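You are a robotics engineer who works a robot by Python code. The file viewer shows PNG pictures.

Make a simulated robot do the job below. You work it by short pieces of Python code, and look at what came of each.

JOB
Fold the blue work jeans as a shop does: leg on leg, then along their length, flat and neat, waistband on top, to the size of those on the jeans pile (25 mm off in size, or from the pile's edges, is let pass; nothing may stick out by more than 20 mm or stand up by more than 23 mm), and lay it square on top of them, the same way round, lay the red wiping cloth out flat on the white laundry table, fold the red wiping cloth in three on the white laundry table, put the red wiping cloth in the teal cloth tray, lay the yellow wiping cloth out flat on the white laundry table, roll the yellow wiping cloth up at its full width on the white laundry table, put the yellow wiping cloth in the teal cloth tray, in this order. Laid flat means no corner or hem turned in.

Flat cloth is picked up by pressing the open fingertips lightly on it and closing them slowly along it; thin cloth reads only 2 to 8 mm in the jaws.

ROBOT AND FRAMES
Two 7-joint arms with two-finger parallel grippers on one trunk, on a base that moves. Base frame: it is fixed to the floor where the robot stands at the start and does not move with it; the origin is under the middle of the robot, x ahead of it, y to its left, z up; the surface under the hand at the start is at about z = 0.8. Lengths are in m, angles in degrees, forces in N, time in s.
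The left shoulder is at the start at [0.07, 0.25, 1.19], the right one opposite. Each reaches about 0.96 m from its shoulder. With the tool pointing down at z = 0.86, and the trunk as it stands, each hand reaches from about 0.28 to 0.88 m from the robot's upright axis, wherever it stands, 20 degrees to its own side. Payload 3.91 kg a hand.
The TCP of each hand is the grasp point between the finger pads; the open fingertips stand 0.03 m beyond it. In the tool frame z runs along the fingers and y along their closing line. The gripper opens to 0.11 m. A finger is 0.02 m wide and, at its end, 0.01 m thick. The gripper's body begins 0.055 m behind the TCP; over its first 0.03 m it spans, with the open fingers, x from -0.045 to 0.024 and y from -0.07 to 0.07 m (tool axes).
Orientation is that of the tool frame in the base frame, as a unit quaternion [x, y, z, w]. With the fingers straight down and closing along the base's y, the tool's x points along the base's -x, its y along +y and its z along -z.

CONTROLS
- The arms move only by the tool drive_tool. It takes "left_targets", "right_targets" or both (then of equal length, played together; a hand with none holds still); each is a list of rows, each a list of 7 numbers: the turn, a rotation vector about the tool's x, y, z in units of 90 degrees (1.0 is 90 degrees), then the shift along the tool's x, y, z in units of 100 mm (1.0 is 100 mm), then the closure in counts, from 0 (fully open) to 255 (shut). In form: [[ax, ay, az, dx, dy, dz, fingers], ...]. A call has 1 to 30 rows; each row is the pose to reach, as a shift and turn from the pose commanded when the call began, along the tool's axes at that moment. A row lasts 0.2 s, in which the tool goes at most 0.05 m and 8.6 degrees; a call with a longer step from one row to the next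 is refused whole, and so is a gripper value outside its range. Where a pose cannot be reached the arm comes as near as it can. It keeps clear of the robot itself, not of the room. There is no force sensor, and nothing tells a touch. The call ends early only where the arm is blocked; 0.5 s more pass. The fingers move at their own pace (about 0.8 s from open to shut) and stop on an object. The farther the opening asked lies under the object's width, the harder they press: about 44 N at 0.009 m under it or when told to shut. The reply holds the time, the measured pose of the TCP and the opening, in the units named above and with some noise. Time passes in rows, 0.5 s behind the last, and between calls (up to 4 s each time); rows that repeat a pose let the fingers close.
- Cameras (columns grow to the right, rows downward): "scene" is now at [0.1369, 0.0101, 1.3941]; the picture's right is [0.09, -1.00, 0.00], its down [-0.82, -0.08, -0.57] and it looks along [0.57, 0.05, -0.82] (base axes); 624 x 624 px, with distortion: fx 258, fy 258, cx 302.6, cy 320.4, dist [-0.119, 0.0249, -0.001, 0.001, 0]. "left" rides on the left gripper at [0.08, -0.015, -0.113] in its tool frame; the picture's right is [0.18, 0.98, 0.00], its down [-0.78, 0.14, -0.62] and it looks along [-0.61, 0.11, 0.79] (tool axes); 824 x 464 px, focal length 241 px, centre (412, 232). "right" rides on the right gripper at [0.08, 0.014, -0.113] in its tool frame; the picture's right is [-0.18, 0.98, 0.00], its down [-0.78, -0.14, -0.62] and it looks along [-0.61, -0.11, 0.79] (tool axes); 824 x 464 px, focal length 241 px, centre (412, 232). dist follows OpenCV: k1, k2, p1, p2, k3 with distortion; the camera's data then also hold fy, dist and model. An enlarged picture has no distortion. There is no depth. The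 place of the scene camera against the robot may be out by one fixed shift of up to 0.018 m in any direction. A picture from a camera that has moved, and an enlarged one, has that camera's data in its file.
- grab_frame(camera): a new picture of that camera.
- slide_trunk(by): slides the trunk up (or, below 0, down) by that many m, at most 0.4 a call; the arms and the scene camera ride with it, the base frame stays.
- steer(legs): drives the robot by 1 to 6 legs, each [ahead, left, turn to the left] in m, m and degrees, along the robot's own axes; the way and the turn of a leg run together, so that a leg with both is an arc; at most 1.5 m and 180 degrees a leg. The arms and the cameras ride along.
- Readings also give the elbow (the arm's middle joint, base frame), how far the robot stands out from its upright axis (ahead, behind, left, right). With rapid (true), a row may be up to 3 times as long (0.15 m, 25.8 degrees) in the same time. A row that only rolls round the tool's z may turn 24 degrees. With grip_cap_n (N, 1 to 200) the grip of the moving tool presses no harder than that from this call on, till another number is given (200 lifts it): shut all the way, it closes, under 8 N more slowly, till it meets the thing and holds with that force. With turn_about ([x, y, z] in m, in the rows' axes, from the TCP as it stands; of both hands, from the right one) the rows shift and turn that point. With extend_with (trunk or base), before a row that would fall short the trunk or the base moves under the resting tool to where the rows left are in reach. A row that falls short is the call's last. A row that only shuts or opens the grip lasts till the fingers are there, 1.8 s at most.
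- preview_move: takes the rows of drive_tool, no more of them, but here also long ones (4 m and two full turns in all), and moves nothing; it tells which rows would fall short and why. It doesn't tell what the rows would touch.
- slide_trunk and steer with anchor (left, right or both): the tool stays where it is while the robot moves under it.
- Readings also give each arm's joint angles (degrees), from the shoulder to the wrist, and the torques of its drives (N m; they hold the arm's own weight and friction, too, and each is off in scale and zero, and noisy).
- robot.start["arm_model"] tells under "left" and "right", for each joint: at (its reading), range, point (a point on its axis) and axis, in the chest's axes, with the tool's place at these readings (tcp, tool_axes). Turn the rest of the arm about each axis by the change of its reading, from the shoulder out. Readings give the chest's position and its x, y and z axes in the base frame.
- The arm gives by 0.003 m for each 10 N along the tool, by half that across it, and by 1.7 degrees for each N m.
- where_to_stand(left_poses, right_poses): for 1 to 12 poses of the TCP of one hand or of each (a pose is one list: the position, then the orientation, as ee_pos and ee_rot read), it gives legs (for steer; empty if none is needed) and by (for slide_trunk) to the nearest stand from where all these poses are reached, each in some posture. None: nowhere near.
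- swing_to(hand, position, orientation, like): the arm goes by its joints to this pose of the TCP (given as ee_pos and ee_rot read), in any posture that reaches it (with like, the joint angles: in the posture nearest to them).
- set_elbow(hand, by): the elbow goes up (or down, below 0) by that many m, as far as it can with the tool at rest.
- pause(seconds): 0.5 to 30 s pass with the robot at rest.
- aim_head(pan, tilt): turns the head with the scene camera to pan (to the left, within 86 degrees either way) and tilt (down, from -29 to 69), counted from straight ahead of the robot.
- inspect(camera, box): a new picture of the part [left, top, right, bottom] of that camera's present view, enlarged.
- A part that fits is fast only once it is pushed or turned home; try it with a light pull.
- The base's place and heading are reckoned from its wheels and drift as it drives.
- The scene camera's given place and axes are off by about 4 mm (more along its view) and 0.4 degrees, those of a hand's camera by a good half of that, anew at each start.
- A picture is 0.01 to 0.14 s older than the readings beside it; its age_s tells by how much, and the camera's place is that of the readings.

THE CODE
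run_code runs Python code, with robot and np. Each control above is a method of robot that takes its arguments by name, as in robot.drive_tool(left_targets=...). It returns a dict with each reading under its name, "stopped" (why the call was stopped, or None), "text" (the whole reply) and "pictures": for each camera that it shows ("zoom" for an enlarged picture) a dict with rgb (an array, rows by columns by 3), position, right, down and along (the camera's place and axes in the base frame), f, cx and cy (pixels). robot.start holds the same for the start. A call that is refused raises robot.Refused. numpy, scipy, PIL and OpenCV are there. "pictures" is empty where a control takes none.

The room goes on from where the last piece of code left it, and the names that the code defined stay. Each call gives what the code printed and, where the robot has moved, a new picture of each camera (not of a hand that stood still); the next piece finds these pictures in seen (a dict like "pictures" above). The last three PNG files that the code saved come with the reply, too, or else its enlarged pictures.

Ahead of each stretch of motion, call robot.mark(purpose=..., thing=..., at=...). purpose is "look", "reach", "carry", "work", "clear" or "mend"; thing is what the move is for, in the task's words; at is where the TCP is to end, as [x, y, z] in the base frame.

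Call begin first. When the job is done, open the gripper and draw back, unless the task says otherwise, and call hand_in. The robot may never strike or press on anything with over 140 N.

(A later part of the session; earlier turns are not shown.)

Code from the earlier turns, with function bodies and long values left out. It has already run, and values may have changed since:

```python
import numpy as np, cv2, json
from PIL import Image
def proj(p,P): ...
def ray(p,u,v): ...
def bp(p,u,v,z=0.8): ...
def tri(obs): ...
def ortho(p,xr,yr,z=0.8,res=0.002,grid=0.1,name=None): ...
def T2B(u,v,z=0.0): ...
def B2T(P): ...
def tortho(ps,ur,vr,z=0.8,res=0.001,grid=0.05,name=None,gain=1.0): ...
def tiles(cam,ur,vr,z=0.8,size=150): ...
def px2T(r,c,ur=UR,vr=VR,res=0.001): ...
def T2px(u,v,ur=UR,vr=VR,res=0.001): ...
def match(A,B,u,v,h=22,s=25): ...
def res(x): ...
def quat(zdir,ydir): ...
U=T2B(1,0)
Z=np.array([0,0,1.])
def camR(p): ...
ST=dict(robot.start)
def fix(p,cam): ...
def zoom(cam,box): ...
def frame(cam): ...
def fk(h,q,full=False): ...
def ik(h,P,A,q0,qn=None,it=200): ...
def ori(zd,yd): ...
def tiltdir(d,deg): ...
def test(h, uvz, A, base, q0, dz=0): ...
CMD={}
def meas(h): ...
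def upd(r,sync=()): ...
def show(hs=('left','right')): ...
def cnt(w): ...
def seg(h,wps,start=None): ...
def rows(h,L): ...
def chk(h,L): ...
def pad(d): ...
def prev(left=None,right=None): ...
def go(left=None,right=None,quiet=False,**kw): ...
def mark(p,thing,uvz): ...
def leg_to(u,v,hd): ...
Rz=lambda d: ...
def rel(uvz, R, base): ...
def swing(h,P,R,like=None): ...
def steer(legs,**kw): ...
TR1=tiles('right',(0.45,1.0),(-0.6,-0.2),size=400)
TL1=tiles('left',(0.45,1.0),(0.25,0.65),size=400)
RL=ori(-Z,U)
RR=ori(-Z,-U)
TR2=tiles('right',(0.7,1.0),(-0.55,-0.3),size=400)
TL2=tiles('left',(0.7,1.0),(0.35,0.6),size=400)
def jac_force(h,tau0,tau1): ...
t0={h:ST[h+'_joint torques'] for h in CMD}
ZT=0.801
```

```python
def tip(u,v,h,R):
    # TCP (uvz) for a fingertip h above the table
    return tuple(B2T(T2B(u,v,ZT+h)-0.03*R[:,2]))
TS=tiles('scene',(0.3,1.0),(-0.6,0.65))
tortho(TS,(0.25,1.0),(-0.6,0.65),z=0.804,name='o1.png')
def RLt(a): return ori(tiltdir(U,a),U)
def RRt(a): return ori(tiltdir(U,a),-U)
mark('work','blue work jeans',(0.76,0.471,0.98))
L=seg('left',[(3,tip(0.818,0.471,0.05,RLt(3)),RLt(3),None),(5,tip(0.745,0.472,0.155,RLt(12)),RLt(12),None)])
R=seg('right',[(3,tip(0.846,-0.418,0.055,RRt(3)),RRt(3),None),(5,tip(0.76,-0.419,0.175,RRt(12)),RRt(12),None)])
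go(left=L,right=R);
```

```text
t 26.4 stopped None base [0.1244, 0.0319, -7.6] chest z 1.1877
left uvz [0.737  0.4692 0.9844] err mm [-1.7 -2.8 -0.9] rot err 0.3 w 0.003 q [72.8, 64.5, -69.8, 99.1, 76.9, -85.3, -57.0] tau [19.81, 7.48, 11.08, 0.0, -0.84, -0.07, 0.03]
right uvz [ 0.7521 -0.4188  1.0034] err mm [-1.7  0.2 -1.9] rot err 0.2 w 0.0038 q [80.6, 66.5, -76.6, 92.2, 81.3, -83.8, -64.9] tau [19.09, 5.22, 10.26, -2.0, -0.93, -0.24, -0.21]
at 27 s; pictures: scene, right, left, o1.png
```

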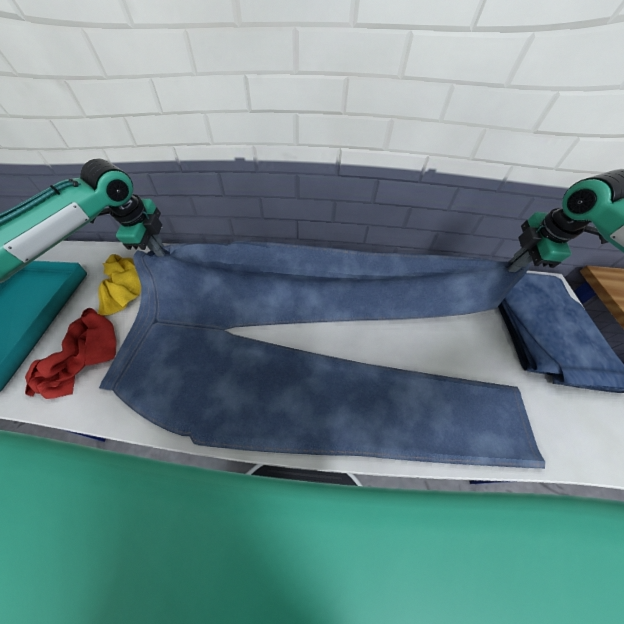

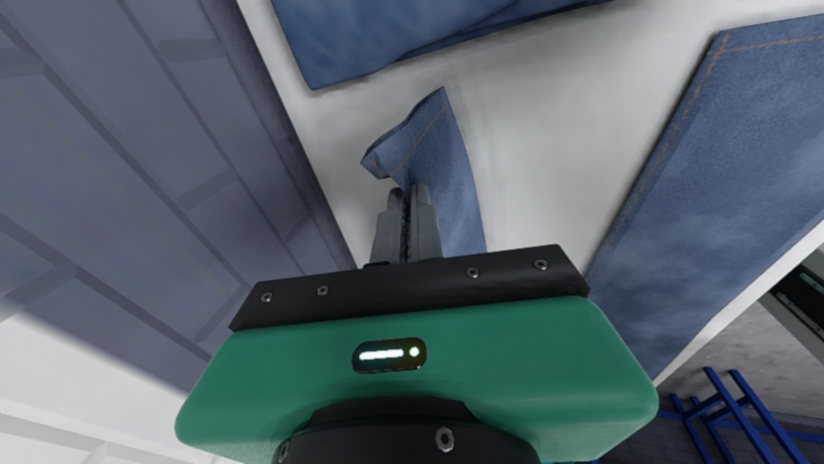

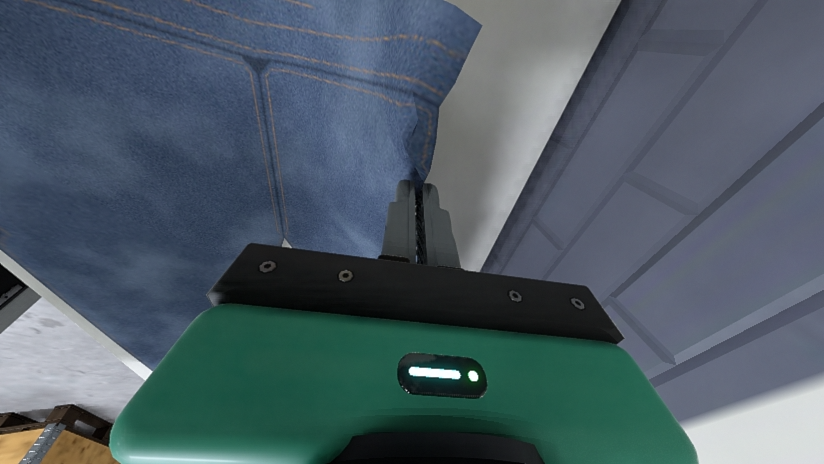

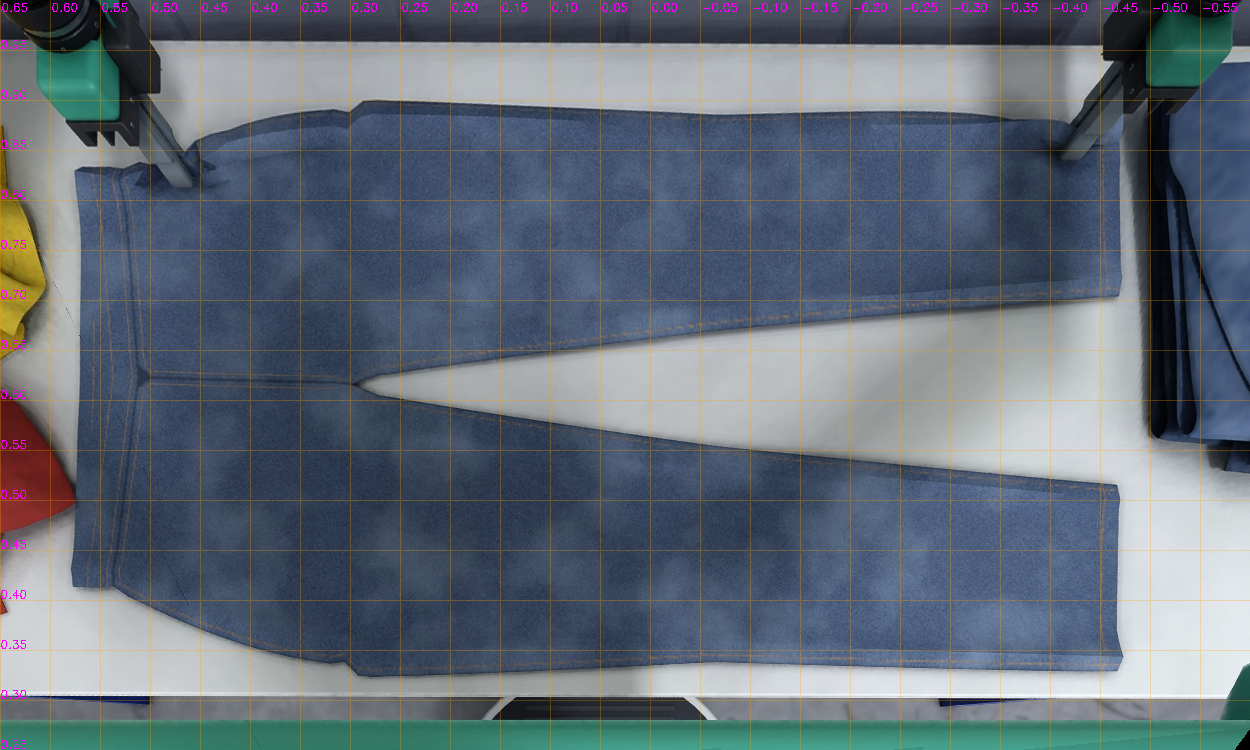

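```python
mark('work','blue work jeans',(0.60,0.471,0.985))
steer([[-0.14,0,0]])
a=zoom('scene',[130,190,330,390]);b=zoom('scene',[330,190,530,390])
```

```text
t 28.6 stopped None base [-0.0069, 0.0555, -7.7] chest z 1.1865
left uvz [0.5997 0.4724 0.9859] err mm [0. 0. 0.] rot err 0.0 w 0.003 q [72.8, 64.5, -69.7, 99.1, 77.0, -85.4, -57.1] tau [19.31, 7.19, 10.88, -0.15, -0.91, 0.01, 0.0]
right uvz [ 0.6161 -0.4168  1.0051] err mm [0. 0. 0.] rot err 0.0 w 0.0038 q [80.7, 66.5, -76.6, 92.2, 81.3, -83.9, -65.0] tau [18.55, 4.96, 9.24, -2.23, -0.91, -0.12, -0.19]
at 29 s; pictures: scene, right, left, 117_zoom.png, 118_zoom.png
```

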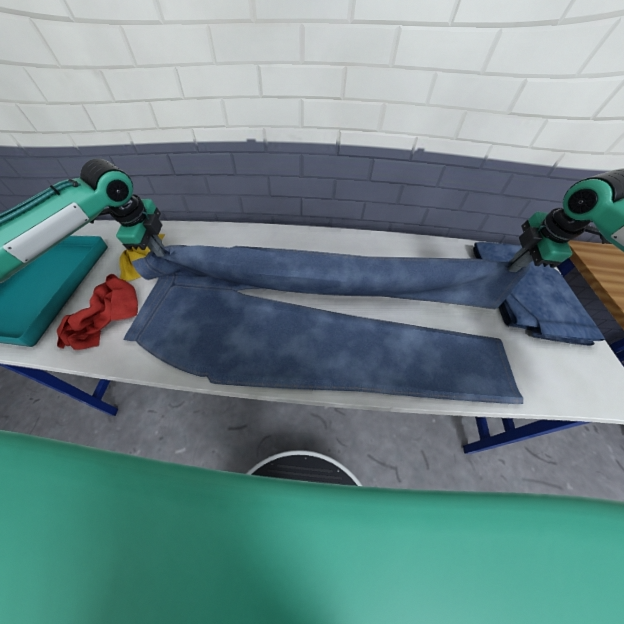

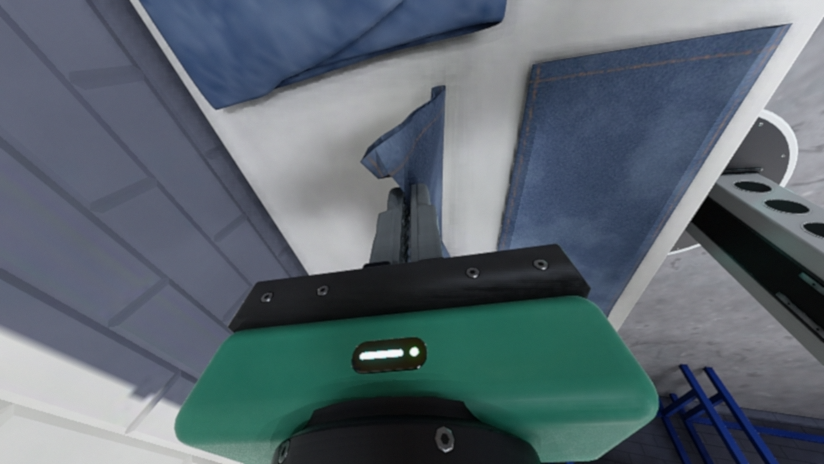

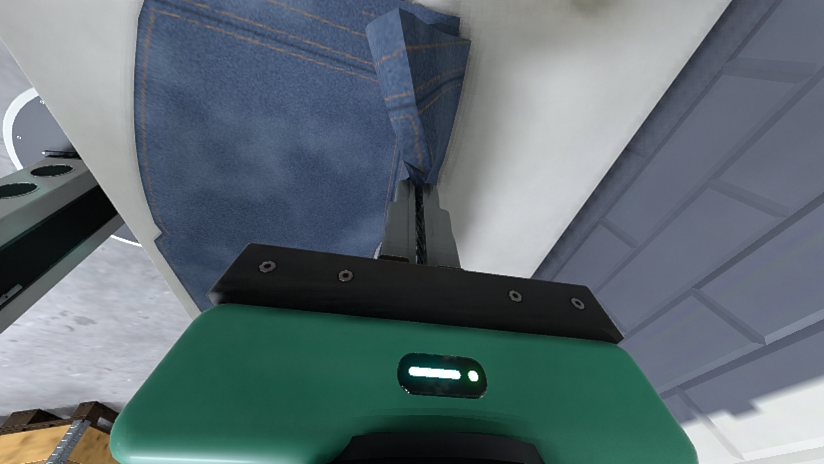

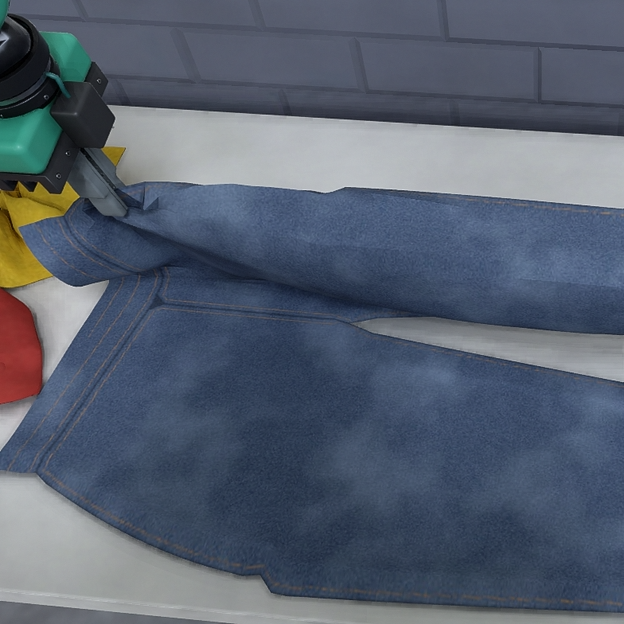

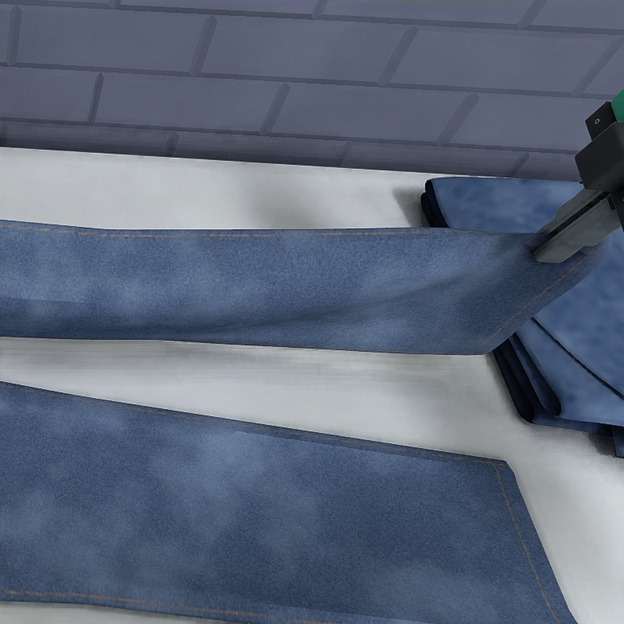

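```python
mark('work','blue work jeans',(0.585,0.48,1.02))
t0={h:ST[h+'_joint torques'] for h in CMD}
L=seg('left',[(5,tip(0.60,0.479,0.19,RLt(35)),RLt(35),None)])
R=seg('right',[(5,tip(0.60,-0.428,0.225,RRt(35)),RRt(35),None)])
prev(left=L,right=R)
go(left=L,right=R)
for h in CMD: print(h,jac_force(h,t0[h],ST[h+'_joint torques']).round(1))
a=zoom('scene',[110,170,330,390]);b=zoom('scene',[330,170,550,390])
```

```text
{'left': (np.float64(0.007), np.float64(4.6)), 'right': (np.float64(0.0115), np.float64(4.6))} 5
every row is in reach
t 31.4 stopped None base [-0.0067, 0.0555, -7.7] chest z 1.1864
left uvz [0.5828 0.4772 1.0117] err mm [ 0.  -1.8 -3.9] rot err 0.6 w 0.003 q [67.7, 75.6, -66.9, 114.1, 63.9, -65.6, -49.2] tau [14.9, 12.61, 10.95, -1.72, -1.63, -0.28, -0.03]
right uvz [ 0.5831 -0.4252  1.0495] err mm [ 0.3  2.8 -1.1] rot err 0.5 w 0.0033 q [77.6, 80.4, -72.8, 109.6, 72.3, -65.0, -57.9] tau [14.73, 9.63, 10.7, -5.21, -1.93, -0.32, -0.25]
left [ 6.2 -7.4  2.3]
right [1.1 7.8 2.1]
at 32 s; pictures: scene, right, left, 122_zoom.png, 123_zoom.png
```

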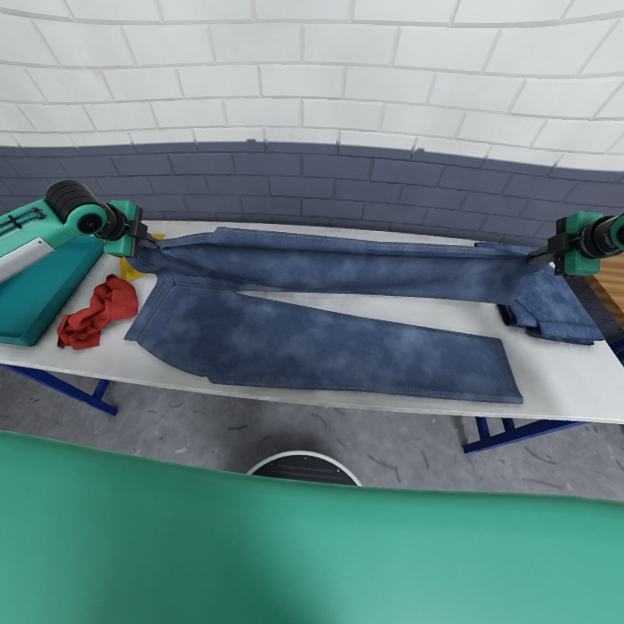

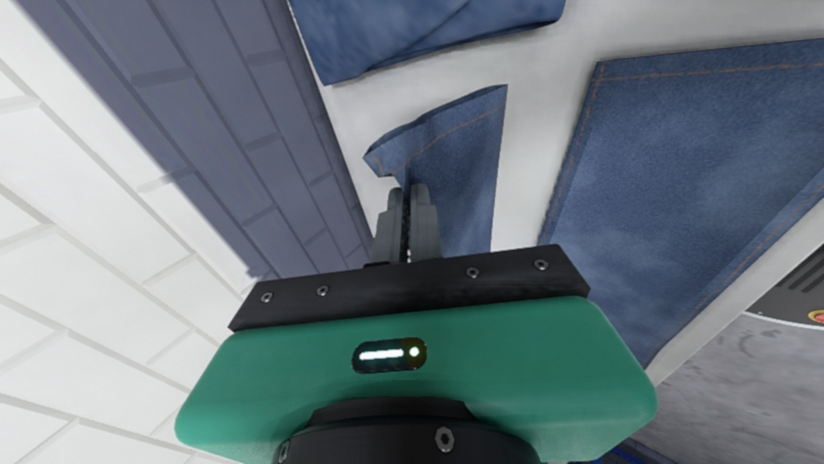

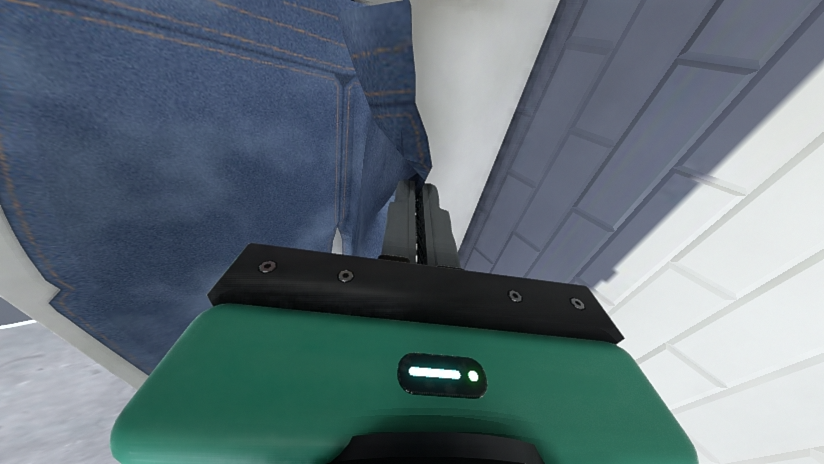

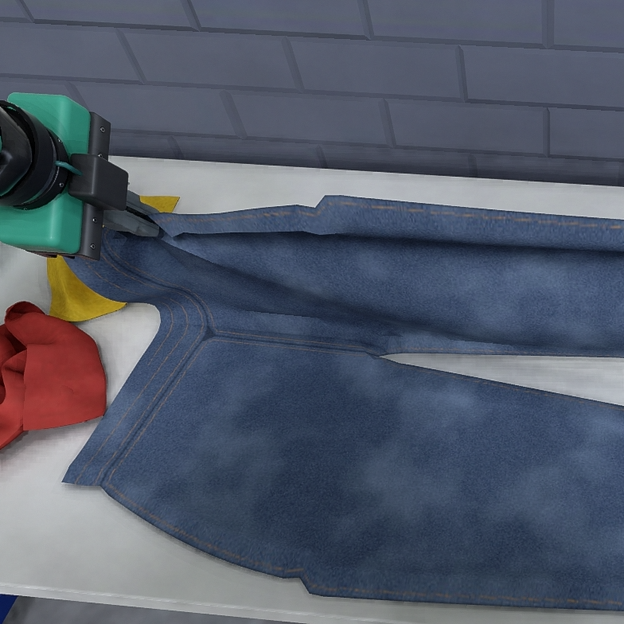

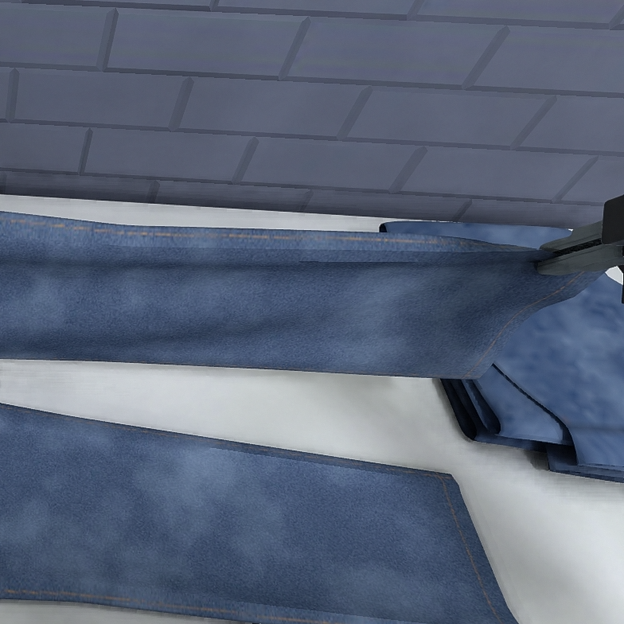

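```python
TS=tiles('scene',(0.3,0.7),(-0.6,0.65))
tortho(TS,(0.25,0.75),(-0.6,0.65),z=0.804,name='o1.png')
mark('work','blue work jeans',(0.40,0.478,0.85))
L=seg('left',[(3,tip(0.535,0.479,0.165,RLt(44)),RLt(44),None),(2,tip(0.465,0.479,0.105,RLt(50)),RLt(50),None),(2,tip(0.422,0.478,0.03,RLt(55)),RLt(55),None)])
R=seg('right',[(3,tip(0.545,-0.428,0.15,RRt(44)),RRt(44),None),(2,tip(0.46,-0.428,0.10,RRt(50)),RRt(50),None),(3,tip(0.375,-0.427,0.03,RRt(55)),RRt(55),None)])
L=seg('left',[(3,tip(0.535,0.479,0.165,RLt(44)),RLt(44),None),(2,tip(0.468,0.479,0.108,RLt(50)),RLt(50),None),(3,tip(0.422,0.478,0.03,RLt(55)),RLt(55),None)])
prev(left=L,right=R);
```

```text
{'left': (np.float64(0.0468), np.float64(3.0)), 'right': (np.float64(0.0523), np.float64(3.0))} 8
every row is in reach
at 35 s; pictures: scene, o1.png
```

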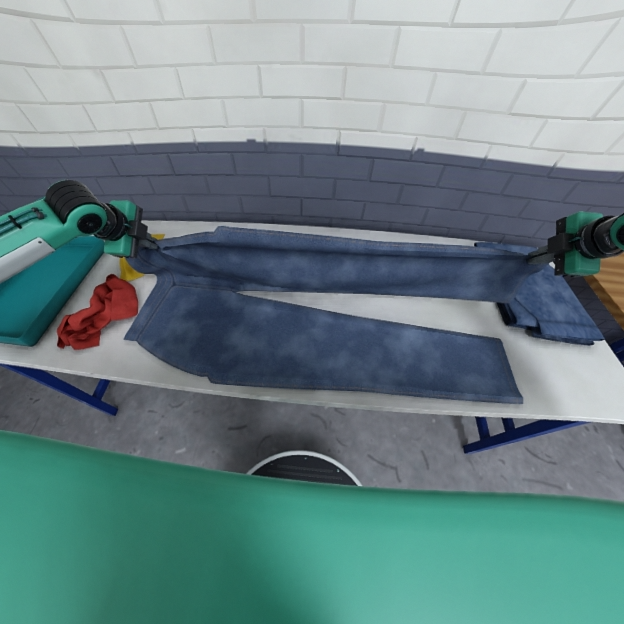

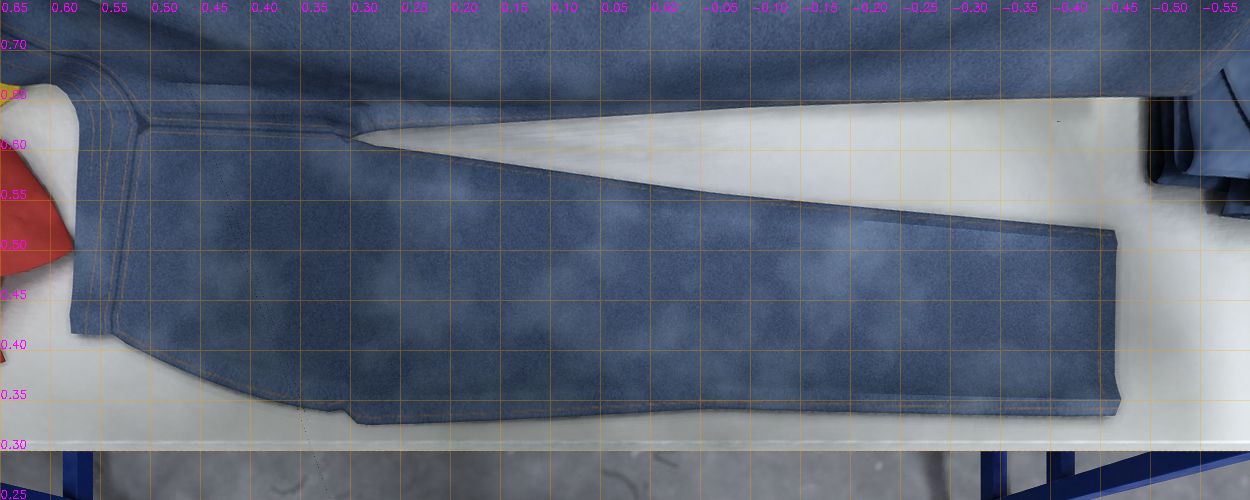

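```python
L=seg('left',[(3,tip(0.54,0.479,0.168,RLt(44)),RLt(44),None),(2,tip(0.475,0.479,0.115,RLt(50)),RLt(50),None),(3,tip(0.428,0.478,0.032,RLt(55)),RLt(55),None)])
R=seg('right',[(3,tip(0.54,-0.428,0.15,RRt(44)),RRt(44),None),(2,tip(0.462,-0.428,0.10,RRt(50)),RRt(50),None),(3,tip(0.38,-0.427,0.032,RRt(55)),RRt(55),None)])
print(chk('left',L),chk('right',R))
go(left=L,right=R,rapid=True)
TS=tiles('scene',(0.3,0.7),(-0.6,0.65))
tortho(TS,(0.25,0.75),(-0.6,0.65),z=0.808,name='o1.png');
```

```text
(np.float64(0.0452), np.float64(3.0)) (np.float64(0.0487), np.float64(3.0))
t 36.8 stopped None base [-0.0067, 0.0555, -7.7] chest z 1.1837
left uvz [0.4043 0.4757 0.8488] err mm [ 0.9 -2.3 -1.4] rot err 0.5 w 0.003 q [42.1, 92.4, -91.4, 133.0, -21.7, -42.1, 16.1] tau [5.68, 17.47, 6.08, 1.2, -0.56, -1.47, 0.02]
right uvz [ 0.3566 -0.4234  0.8512] err mm [1.2 3.6 1. ] rot err 0.6 w 0.0033 q [73.2, 105.3, -124.0, 132.0, -30.3, -30.0, 18.1] tau [0.46, 9.75, 5.33, -0.62, -0.39, -1.75, -0.17]
at 37 s; pictures: scene, right, left, o1.png
```

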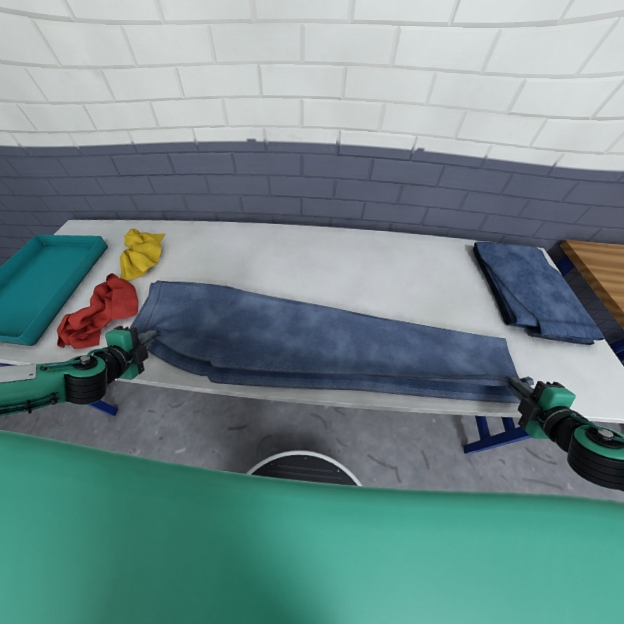

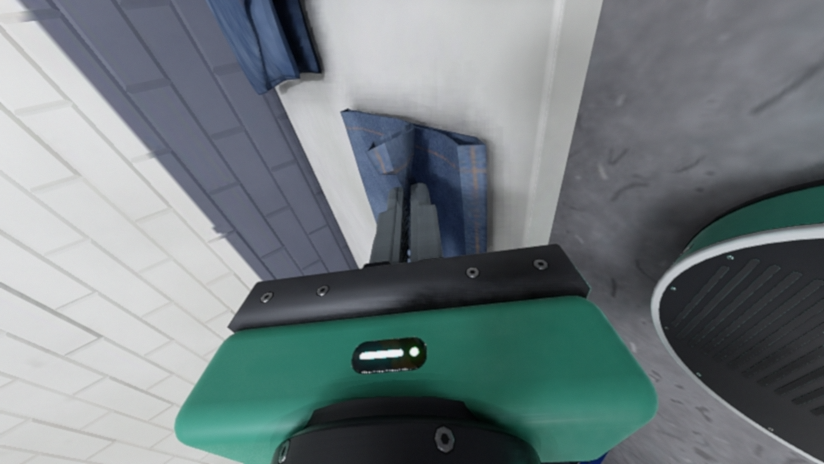

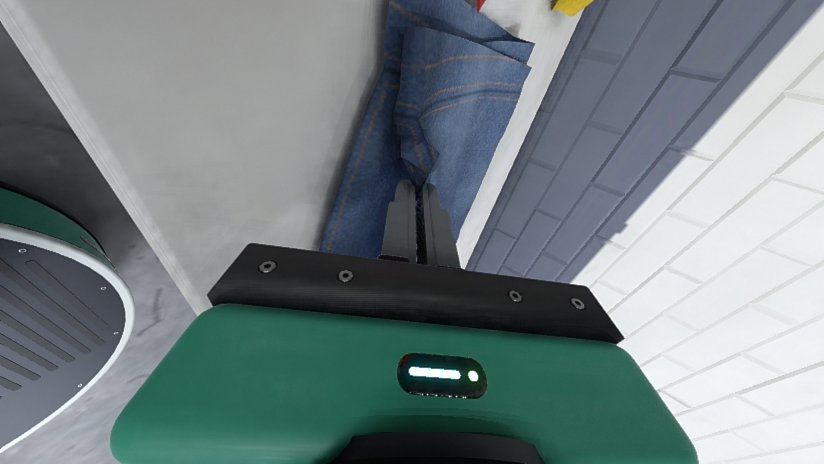

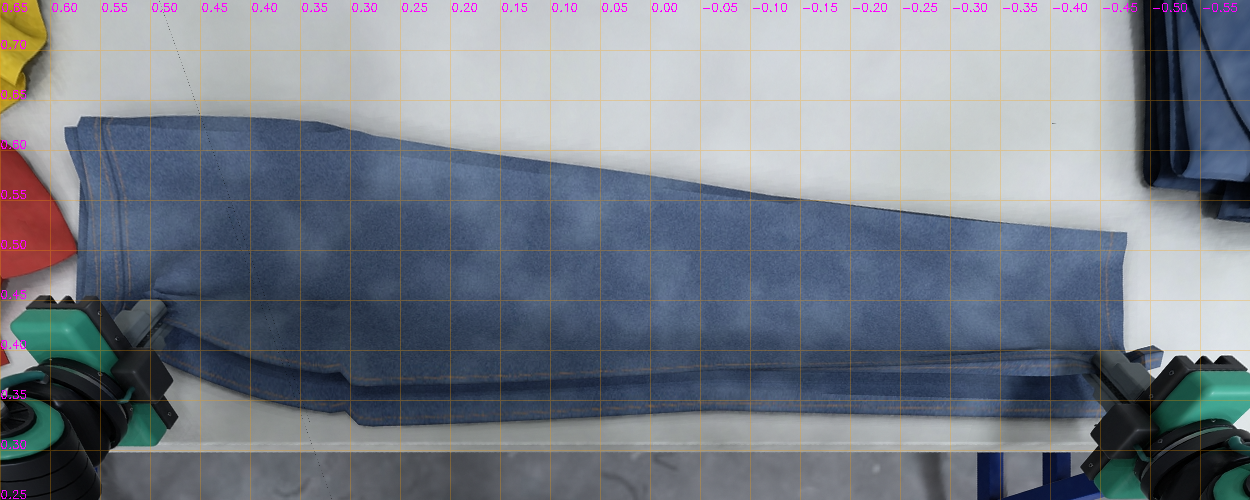

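```python
L=seg('left',[(4,tip(0.413,0.474,0.014,RLt(52)),RLt(52),None)])
R=seg('right',[(4,tip(0.371,-0.418,0.014,RRt(52)),RRt(52),None)])
go(left=L,right=R)
TS=tiles('scene',(0.3,0.7),(-0.6,0.65))
tortho(TS,(0.25,0.75),(-0.6,0.65),z=0.808,name='o1.png');
```

```text
t 38.7 stopped None base [-0.0067, 0.0555, -7.7] chest z 1.184
left uvz [0.3894 0.4736 0.8315] err mm [ 0.  -0.4 -2. ] rot err 0.3 w 0.003 q [40.5, 91.8, -92.3, 133.1, -20.5, -42.9, 15.0] tau [4.81, 16.35, 4.69, 3.62, -0.62, -0.46, 0.1]
right uvz [ 0.3475 -0.4185  0.8333] err mm [ 0.1 -0.5 -0.2] rot err 0.2 w 0.0033 q [71.2, 103.2, -124.5, 131.8, -27.9, -31.9, 16.6] tau [0.74, 7.57, 5.0, 2.53, -0.6, -0.58, -0.13]
at 39 s; pictures: scene, right, left, o1.png
```

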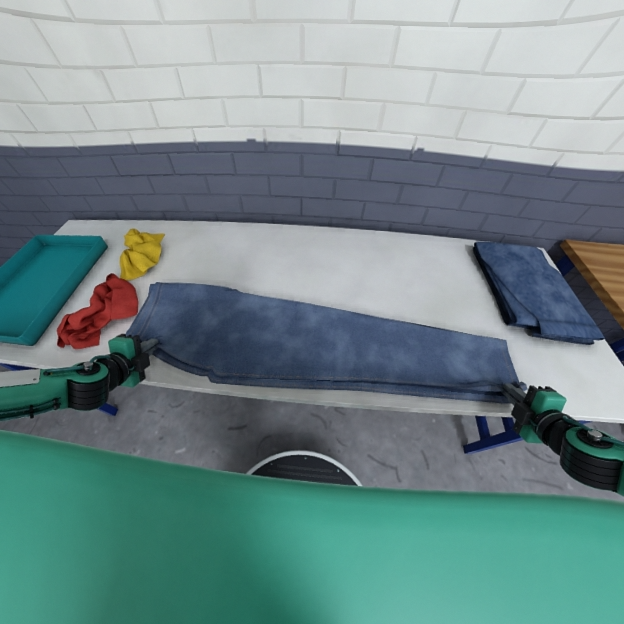

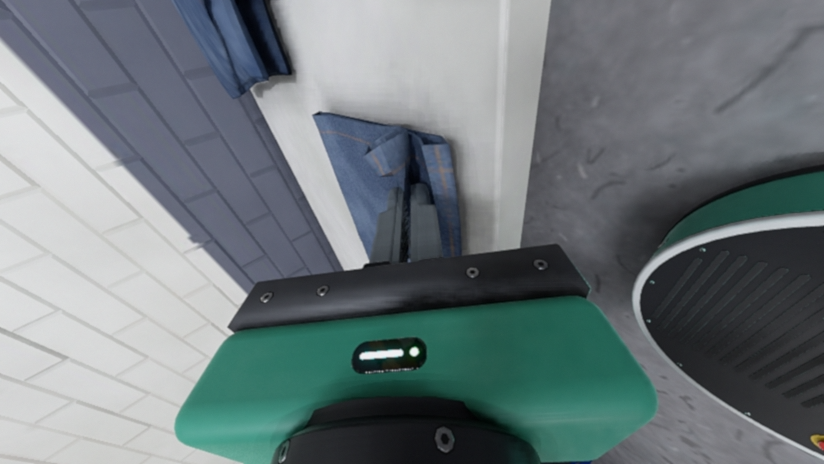

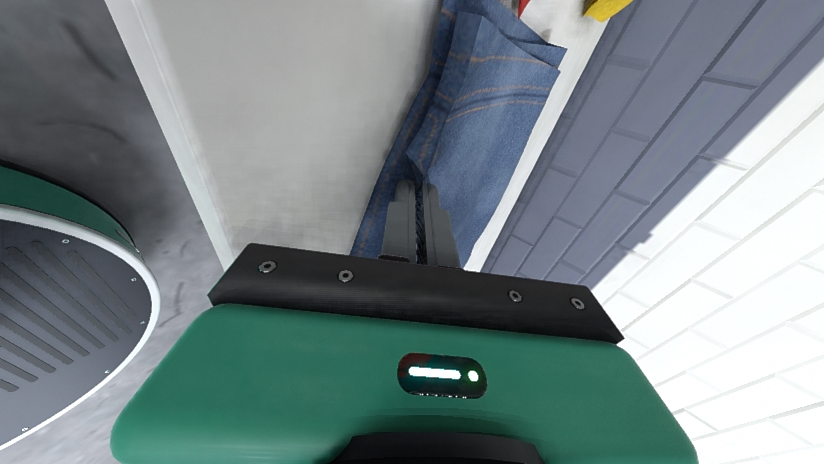

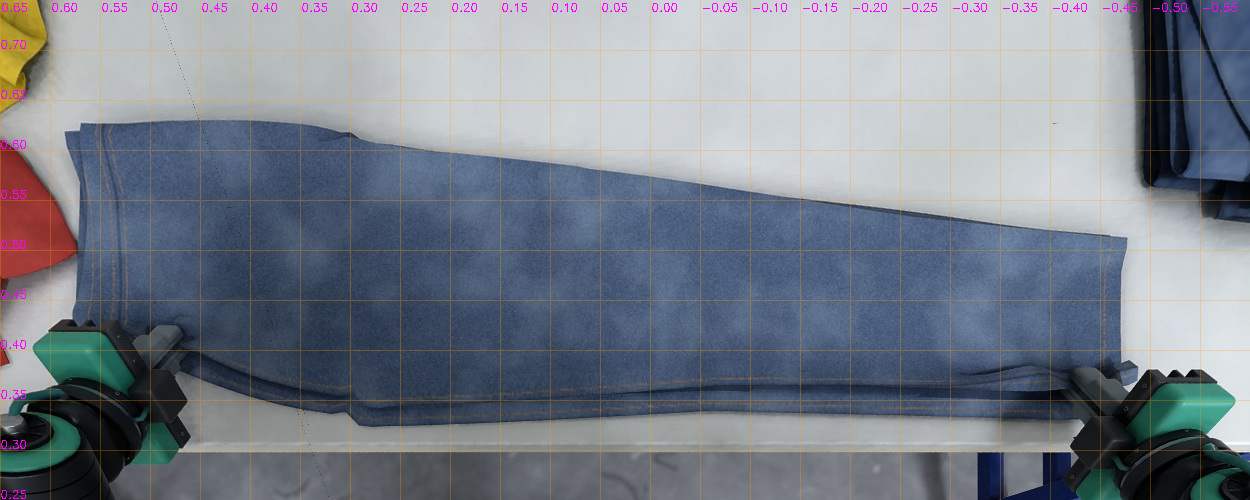

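```python
mark('clear','blue work jeans',(0.32,0.474,0.90))
def rel_open(h,w,back,up,R2=None):
    P,R=CMD[h];y=R[:,1]*np.sign(R[2,1]);p1=P+y*(w/2)+0.001*Z
    p2=p1-U*back*0.6+Z*up*0.25;p3=p1-U*back+Z*up
    return seg(h,[(3,tuple(B2T(p1)),None,w),(2,tuple(B2T(p2)),None,None),(3,tuple(B2T(p3)),R2,None)])
go(left=rel_open('left',0.05,0.09,0.06),right=rel_open('right',0.05,0.09,0.06))
TS=tiles('scene',(0.3,0.7),(-0.6,0.65))
tortho(TS,(0.25,0.75),(-0.6,0.65),z=0.808,name='o1.png');
```

```text
t 40.9 stopped None base [-0.0067, 0.0555, -7.7] chest z 1.1879
left uvz [0.3266 0.4764 0.8891] err mm [ 11.8   2.4 -25.1] rot err 0.3 w 0.05 q [44.2, 104.6, -98.4, 143.8, -24.7, -41.1, 16.6] tau [1.32, 14.96, 4.73, 4.47, -0.65, -0.12, 0.07]
right uvz [ 0.2786 -0.4169  0.8973] err mm [  5.8   1.1 -16.9] rot err 0.1 w 0.0502 q [67.6, 120.9, -119.9, 142.0, -26.3, -23.9, 9.2] tau [-3.49, 6.99, 4.13, 1.68, -0.62, -0.35, -0.11]
at 41 s; pictures: scene, right, left, o1.png
```

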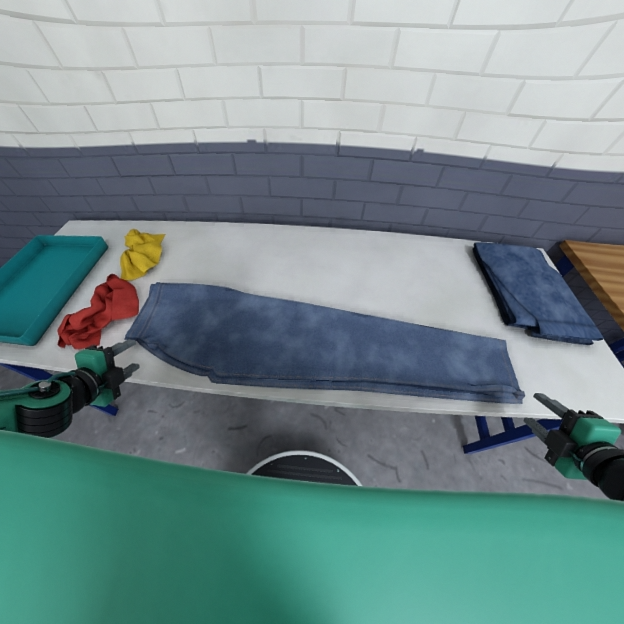

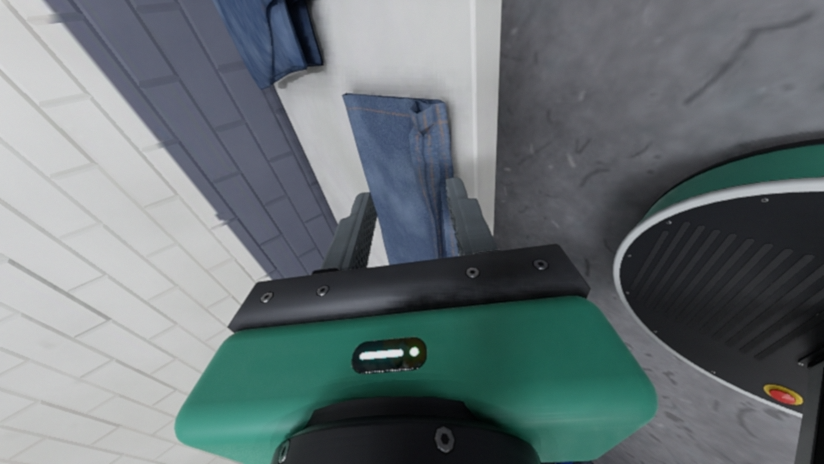

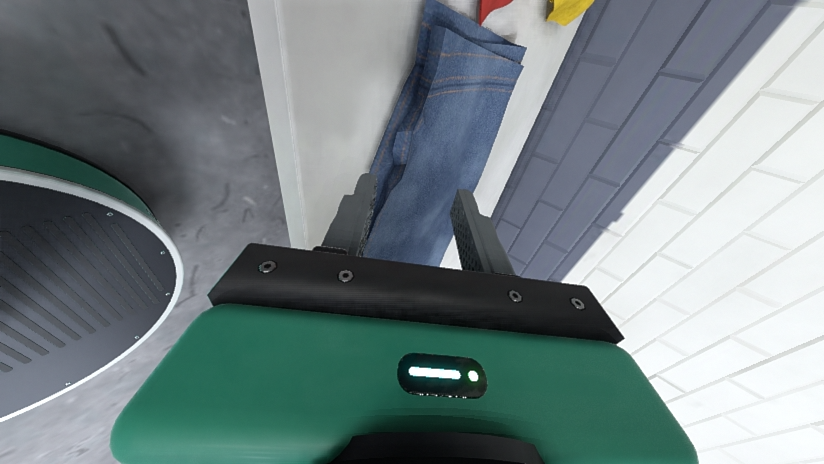

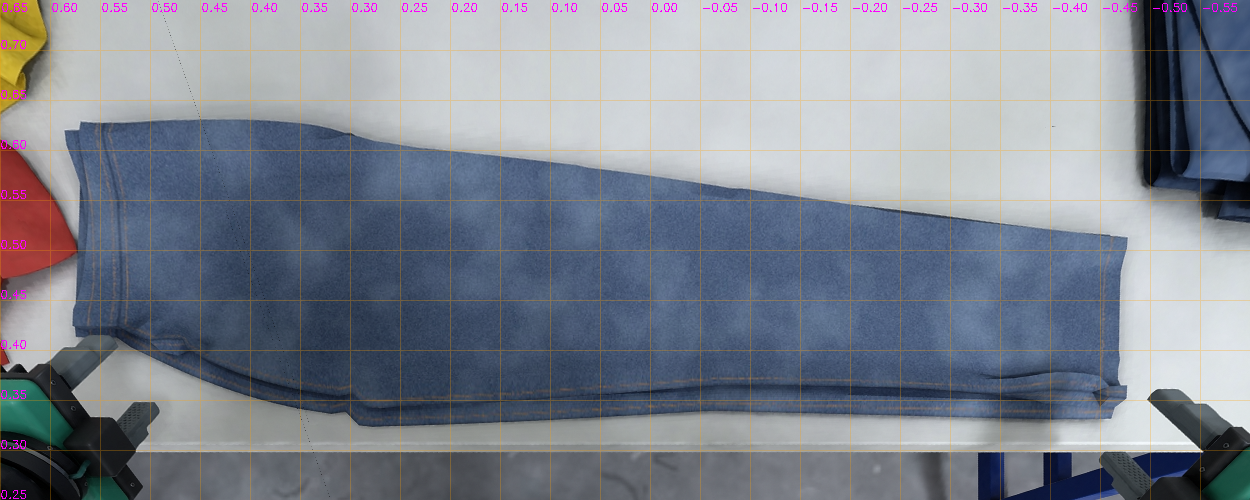

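```python
print(ST['text'][:300] if 'text' in ST else '')
a=zoom('right',[330,70,530,270]);b=zoom('left',[330,0,560,260]);c=zoom('scene',[420,320,530,420])
```

```text
time: 40.9
left_ee_pos: [0.3867, 0.429, 0.8891]
left_ee_rot: [0.678, 0.591, 0.287, 0.33]
left_gripper_width: 0.05
left_joint angles: [44.2, 104.6, -98.4, 143.8, -24.7, -41.1, 16.6]
left_joint torques: [1.32, 14.96, 4.73, 4.47, -0.65, -0.12, 0.07]
left_elbow: [0.0872, 0.6919, 1.2448]
left hand out of
at 41 s; pictures: 169_zoom.png, 170_zoom.png, 171_zoom.png
```

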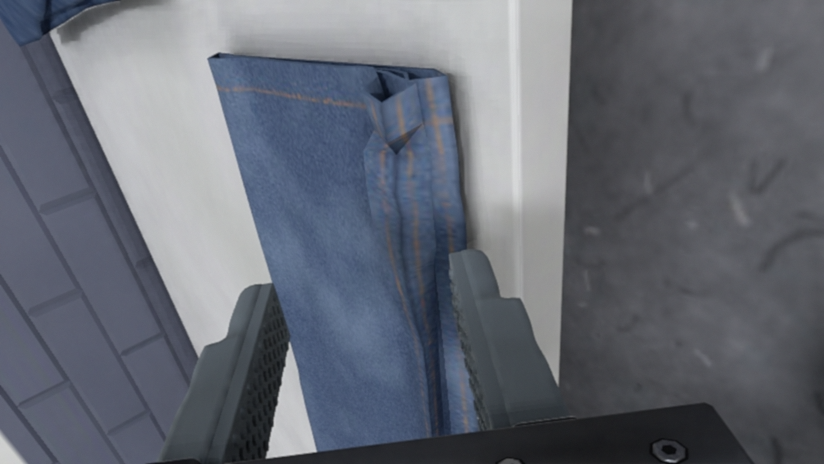

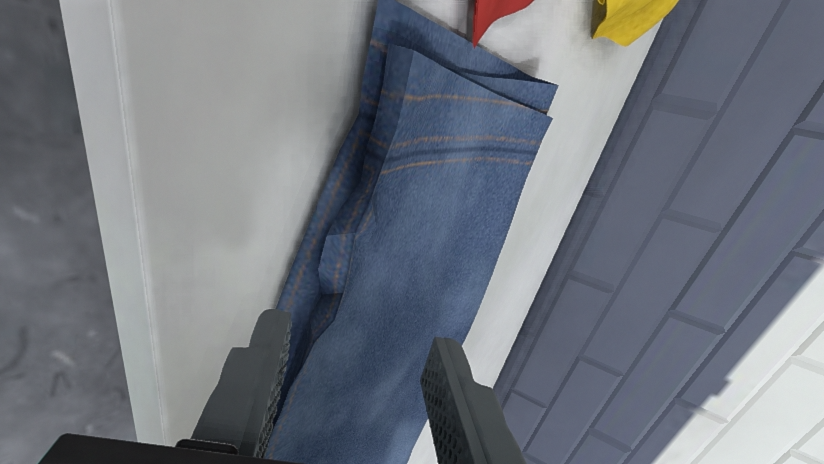

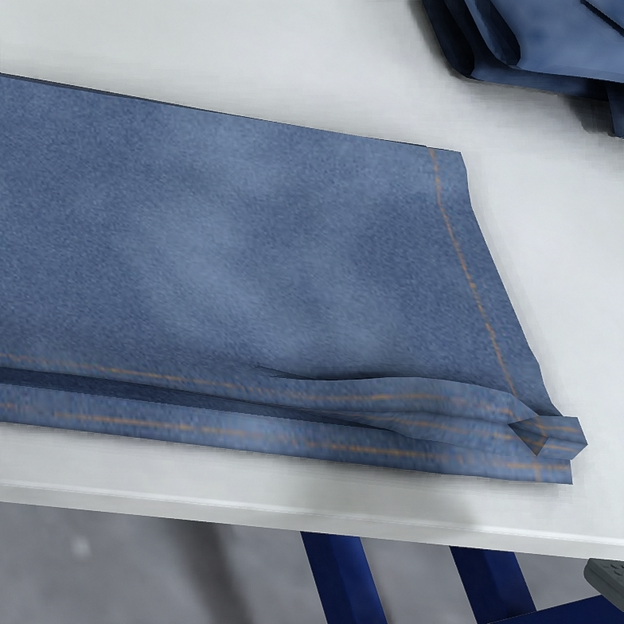

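```python
a=zoom('scene',[120,290,230,400]);b=zoom('scene',[210,300,320,410]);c=zoom('scene',[310,305,420,415])
```

```text
at 41 s; pictures: 172_zoom.png, 173_zoom.png, 174_zoom.png
```

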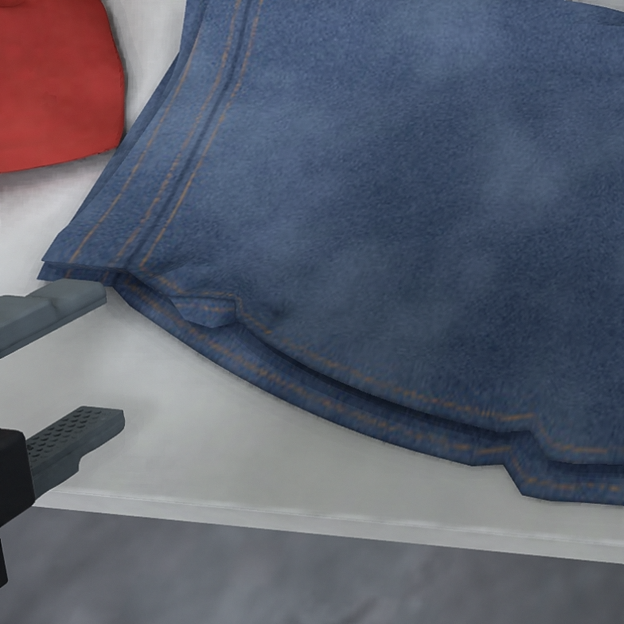

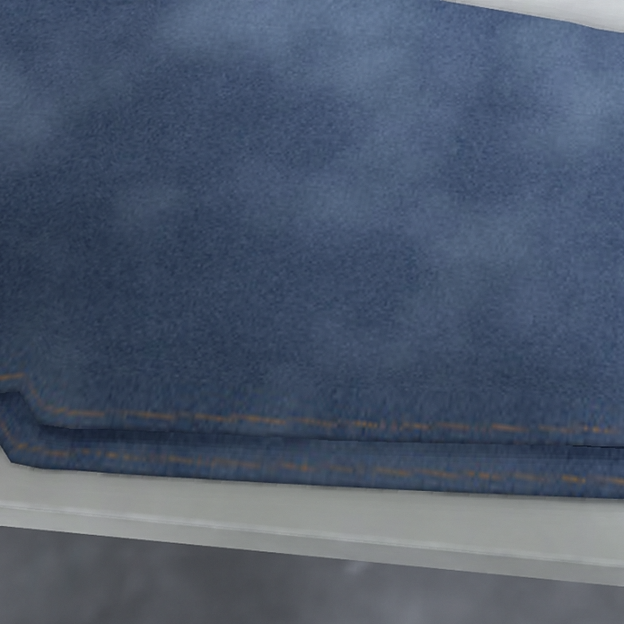

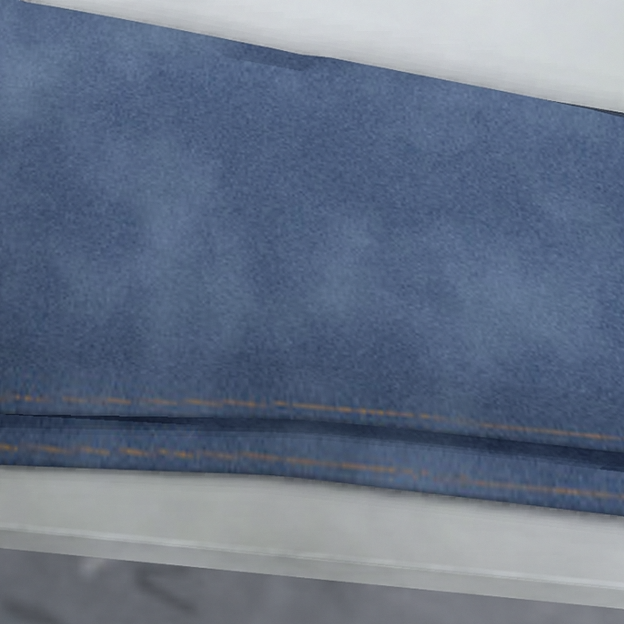

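```python
print(ST['text'])
TR=tiles('right',(0.3,0.6),(-0.5,-0.2),size=250)
TL=tiles('left',(0.3,0.66),(0.25,0.6),size=250)
def heightmap(A,B,ur,vr,zs,res=0.001,win=21):
    best=None;sc=[]
    for z in zs:
        a=cv2.cvtColor(tortho(A,ur,vr,z=z,res=res,grid=0),cv2.COLOR_RGB2GRAY).astype(np.float32)
        b=cv2.cvtColor(tortho(B,ur,vr,z=z,res=res,grid=0),cv2.COLOR_RGB2GRAY).astype(np.float32)
        f=lambda I: cv2.GaussianBlur(I,(0,0),1.2)-cv2.GaussianBlur(I,(0,0),7)
        a=f(a);b=f(b);bx=lambda I: cv2.blur(I,(win,win))
        sc.append(bx(a*b)/np.sqrt(bx(a*a)*bx(b*b)+1e-3))
    sc=np.array(sc);return np.array(zs)[sc.argmax(0)],sc.max(0)
ims=[]
for z in (0.81,0.82,0.83):
    ims.append(np.hstack([tortho(TS,(0.3,0.55),(-0.5,-0.25),z=z,gain=1.3),tortho(TR,(0.3,0.55),(-0.5,-0.25),z=z,gain=1.3),tortho(TS,(0.38,0.63),(0.35,0.6),z=z,gain=1.3),tortho(TL,(0.38,0.63),(0.35,0.6),z=z,gain=1.3)]))
Image.fromarray(np.vstack(ims)).save('o1.png')
```

```text
time: 40.9
left_ee_pos: [0.3867, 0.429, 0.8891]
left_ee_rot: [0.678, 0.591, 0.287, 0.33]
left_gripper_width: 0.05
left_joint angles: [44.2, 104.6, -98.4, 143.8, -24.7, -41.1, 16.6]
left_joint torques: [1.32, 14.96, 4.73, 4.47, -0.65, -0.12, 0.07]
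left_elbow: [0.0872, 0.6919, 1.2448]
left hand out of reach, approached as far as the arm can: row 7 (row 7: joint 4 at its end (1 is at the shoulder); short by 0.009 m and 0.0 degrees)
right_ee_pos: [0.221, -0.4501, 0.8973]
right_ee_rot: [-0.592, 0.676, -0.33, 0.29]
right_gripper_width: 0.0502
right_joint angles: [67.6, 120.9, -119.9, 142.0, -26.3, -23.9, 9.2]
right_joint torques: [-3.49, 6.99, 4.13, 1.68, -0.62, -0.35, -0.11]
right_elbow: [-0.1953, -0.5281, 1.2514]
left joints allow a turn about the tool's z of: [250.0, -210.0]
right joints allow a turn about the tool's z of: [250.0, -230.0]
trunk travel left (down, up): [-0.622, 0.318]
robot x, y, heading: [-0.0067, 0.0555, -7.7]
stands out: [0.389, 0.29, 0.717, 0.681]
chest position: [-0.0083, 0.0545, 1.1879]
chest axes: [[0.9914, -0.1307, -0.0005], [0.1307, 0.9914, -0.0001], [0.0005, 0.0, 1.0]]
head pan, tilt: [5.3, 55.0]
Traceback (most recent call last):
  File "code23", line 16, in <module>
    ims.append(np.hstack([tortho(TS,(0.3,0.55),(-0.5,-0.25),z=z,gain=1.3),tortho(TR,(0.3,0.55),(-0.5,-0.25),z=z,gain=1.3),tortho(TS,(0.38,0.63),(0.35,0.6),z=z,gain=1.3),tortho(TL,(0.38,0.63),(0.35,0.6),z=z,gain=1.3)]))
               ~~~~~~~~~^^^^^^^^^^^^^^^^^^^^^^^^^^^^^^^^^^^^^^^^^^^^^^^^^^^^^^^^^^^^^^^^^^^^^^^^^^^^^^^^^^^^^^^^^^^^^^^^^^^^^^^^^^^^^^^^^^^^^^^^^^^^^^^^^^^^^^^^^^^^^^^^^^^^^^^^^^^^^^^^^^^^^^^^^^^^^^^^^^^^^^^^^^^^^^^^^
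ValueError: all the input array dimensions except for the concatenation axis must match exactly, but along dimension 0, the array at index 0 has size 251 and the array at index 2 has size 250
at 41 s; pictures: 183_zoom.png, 184_zoom.png, 185_zoom.png
```

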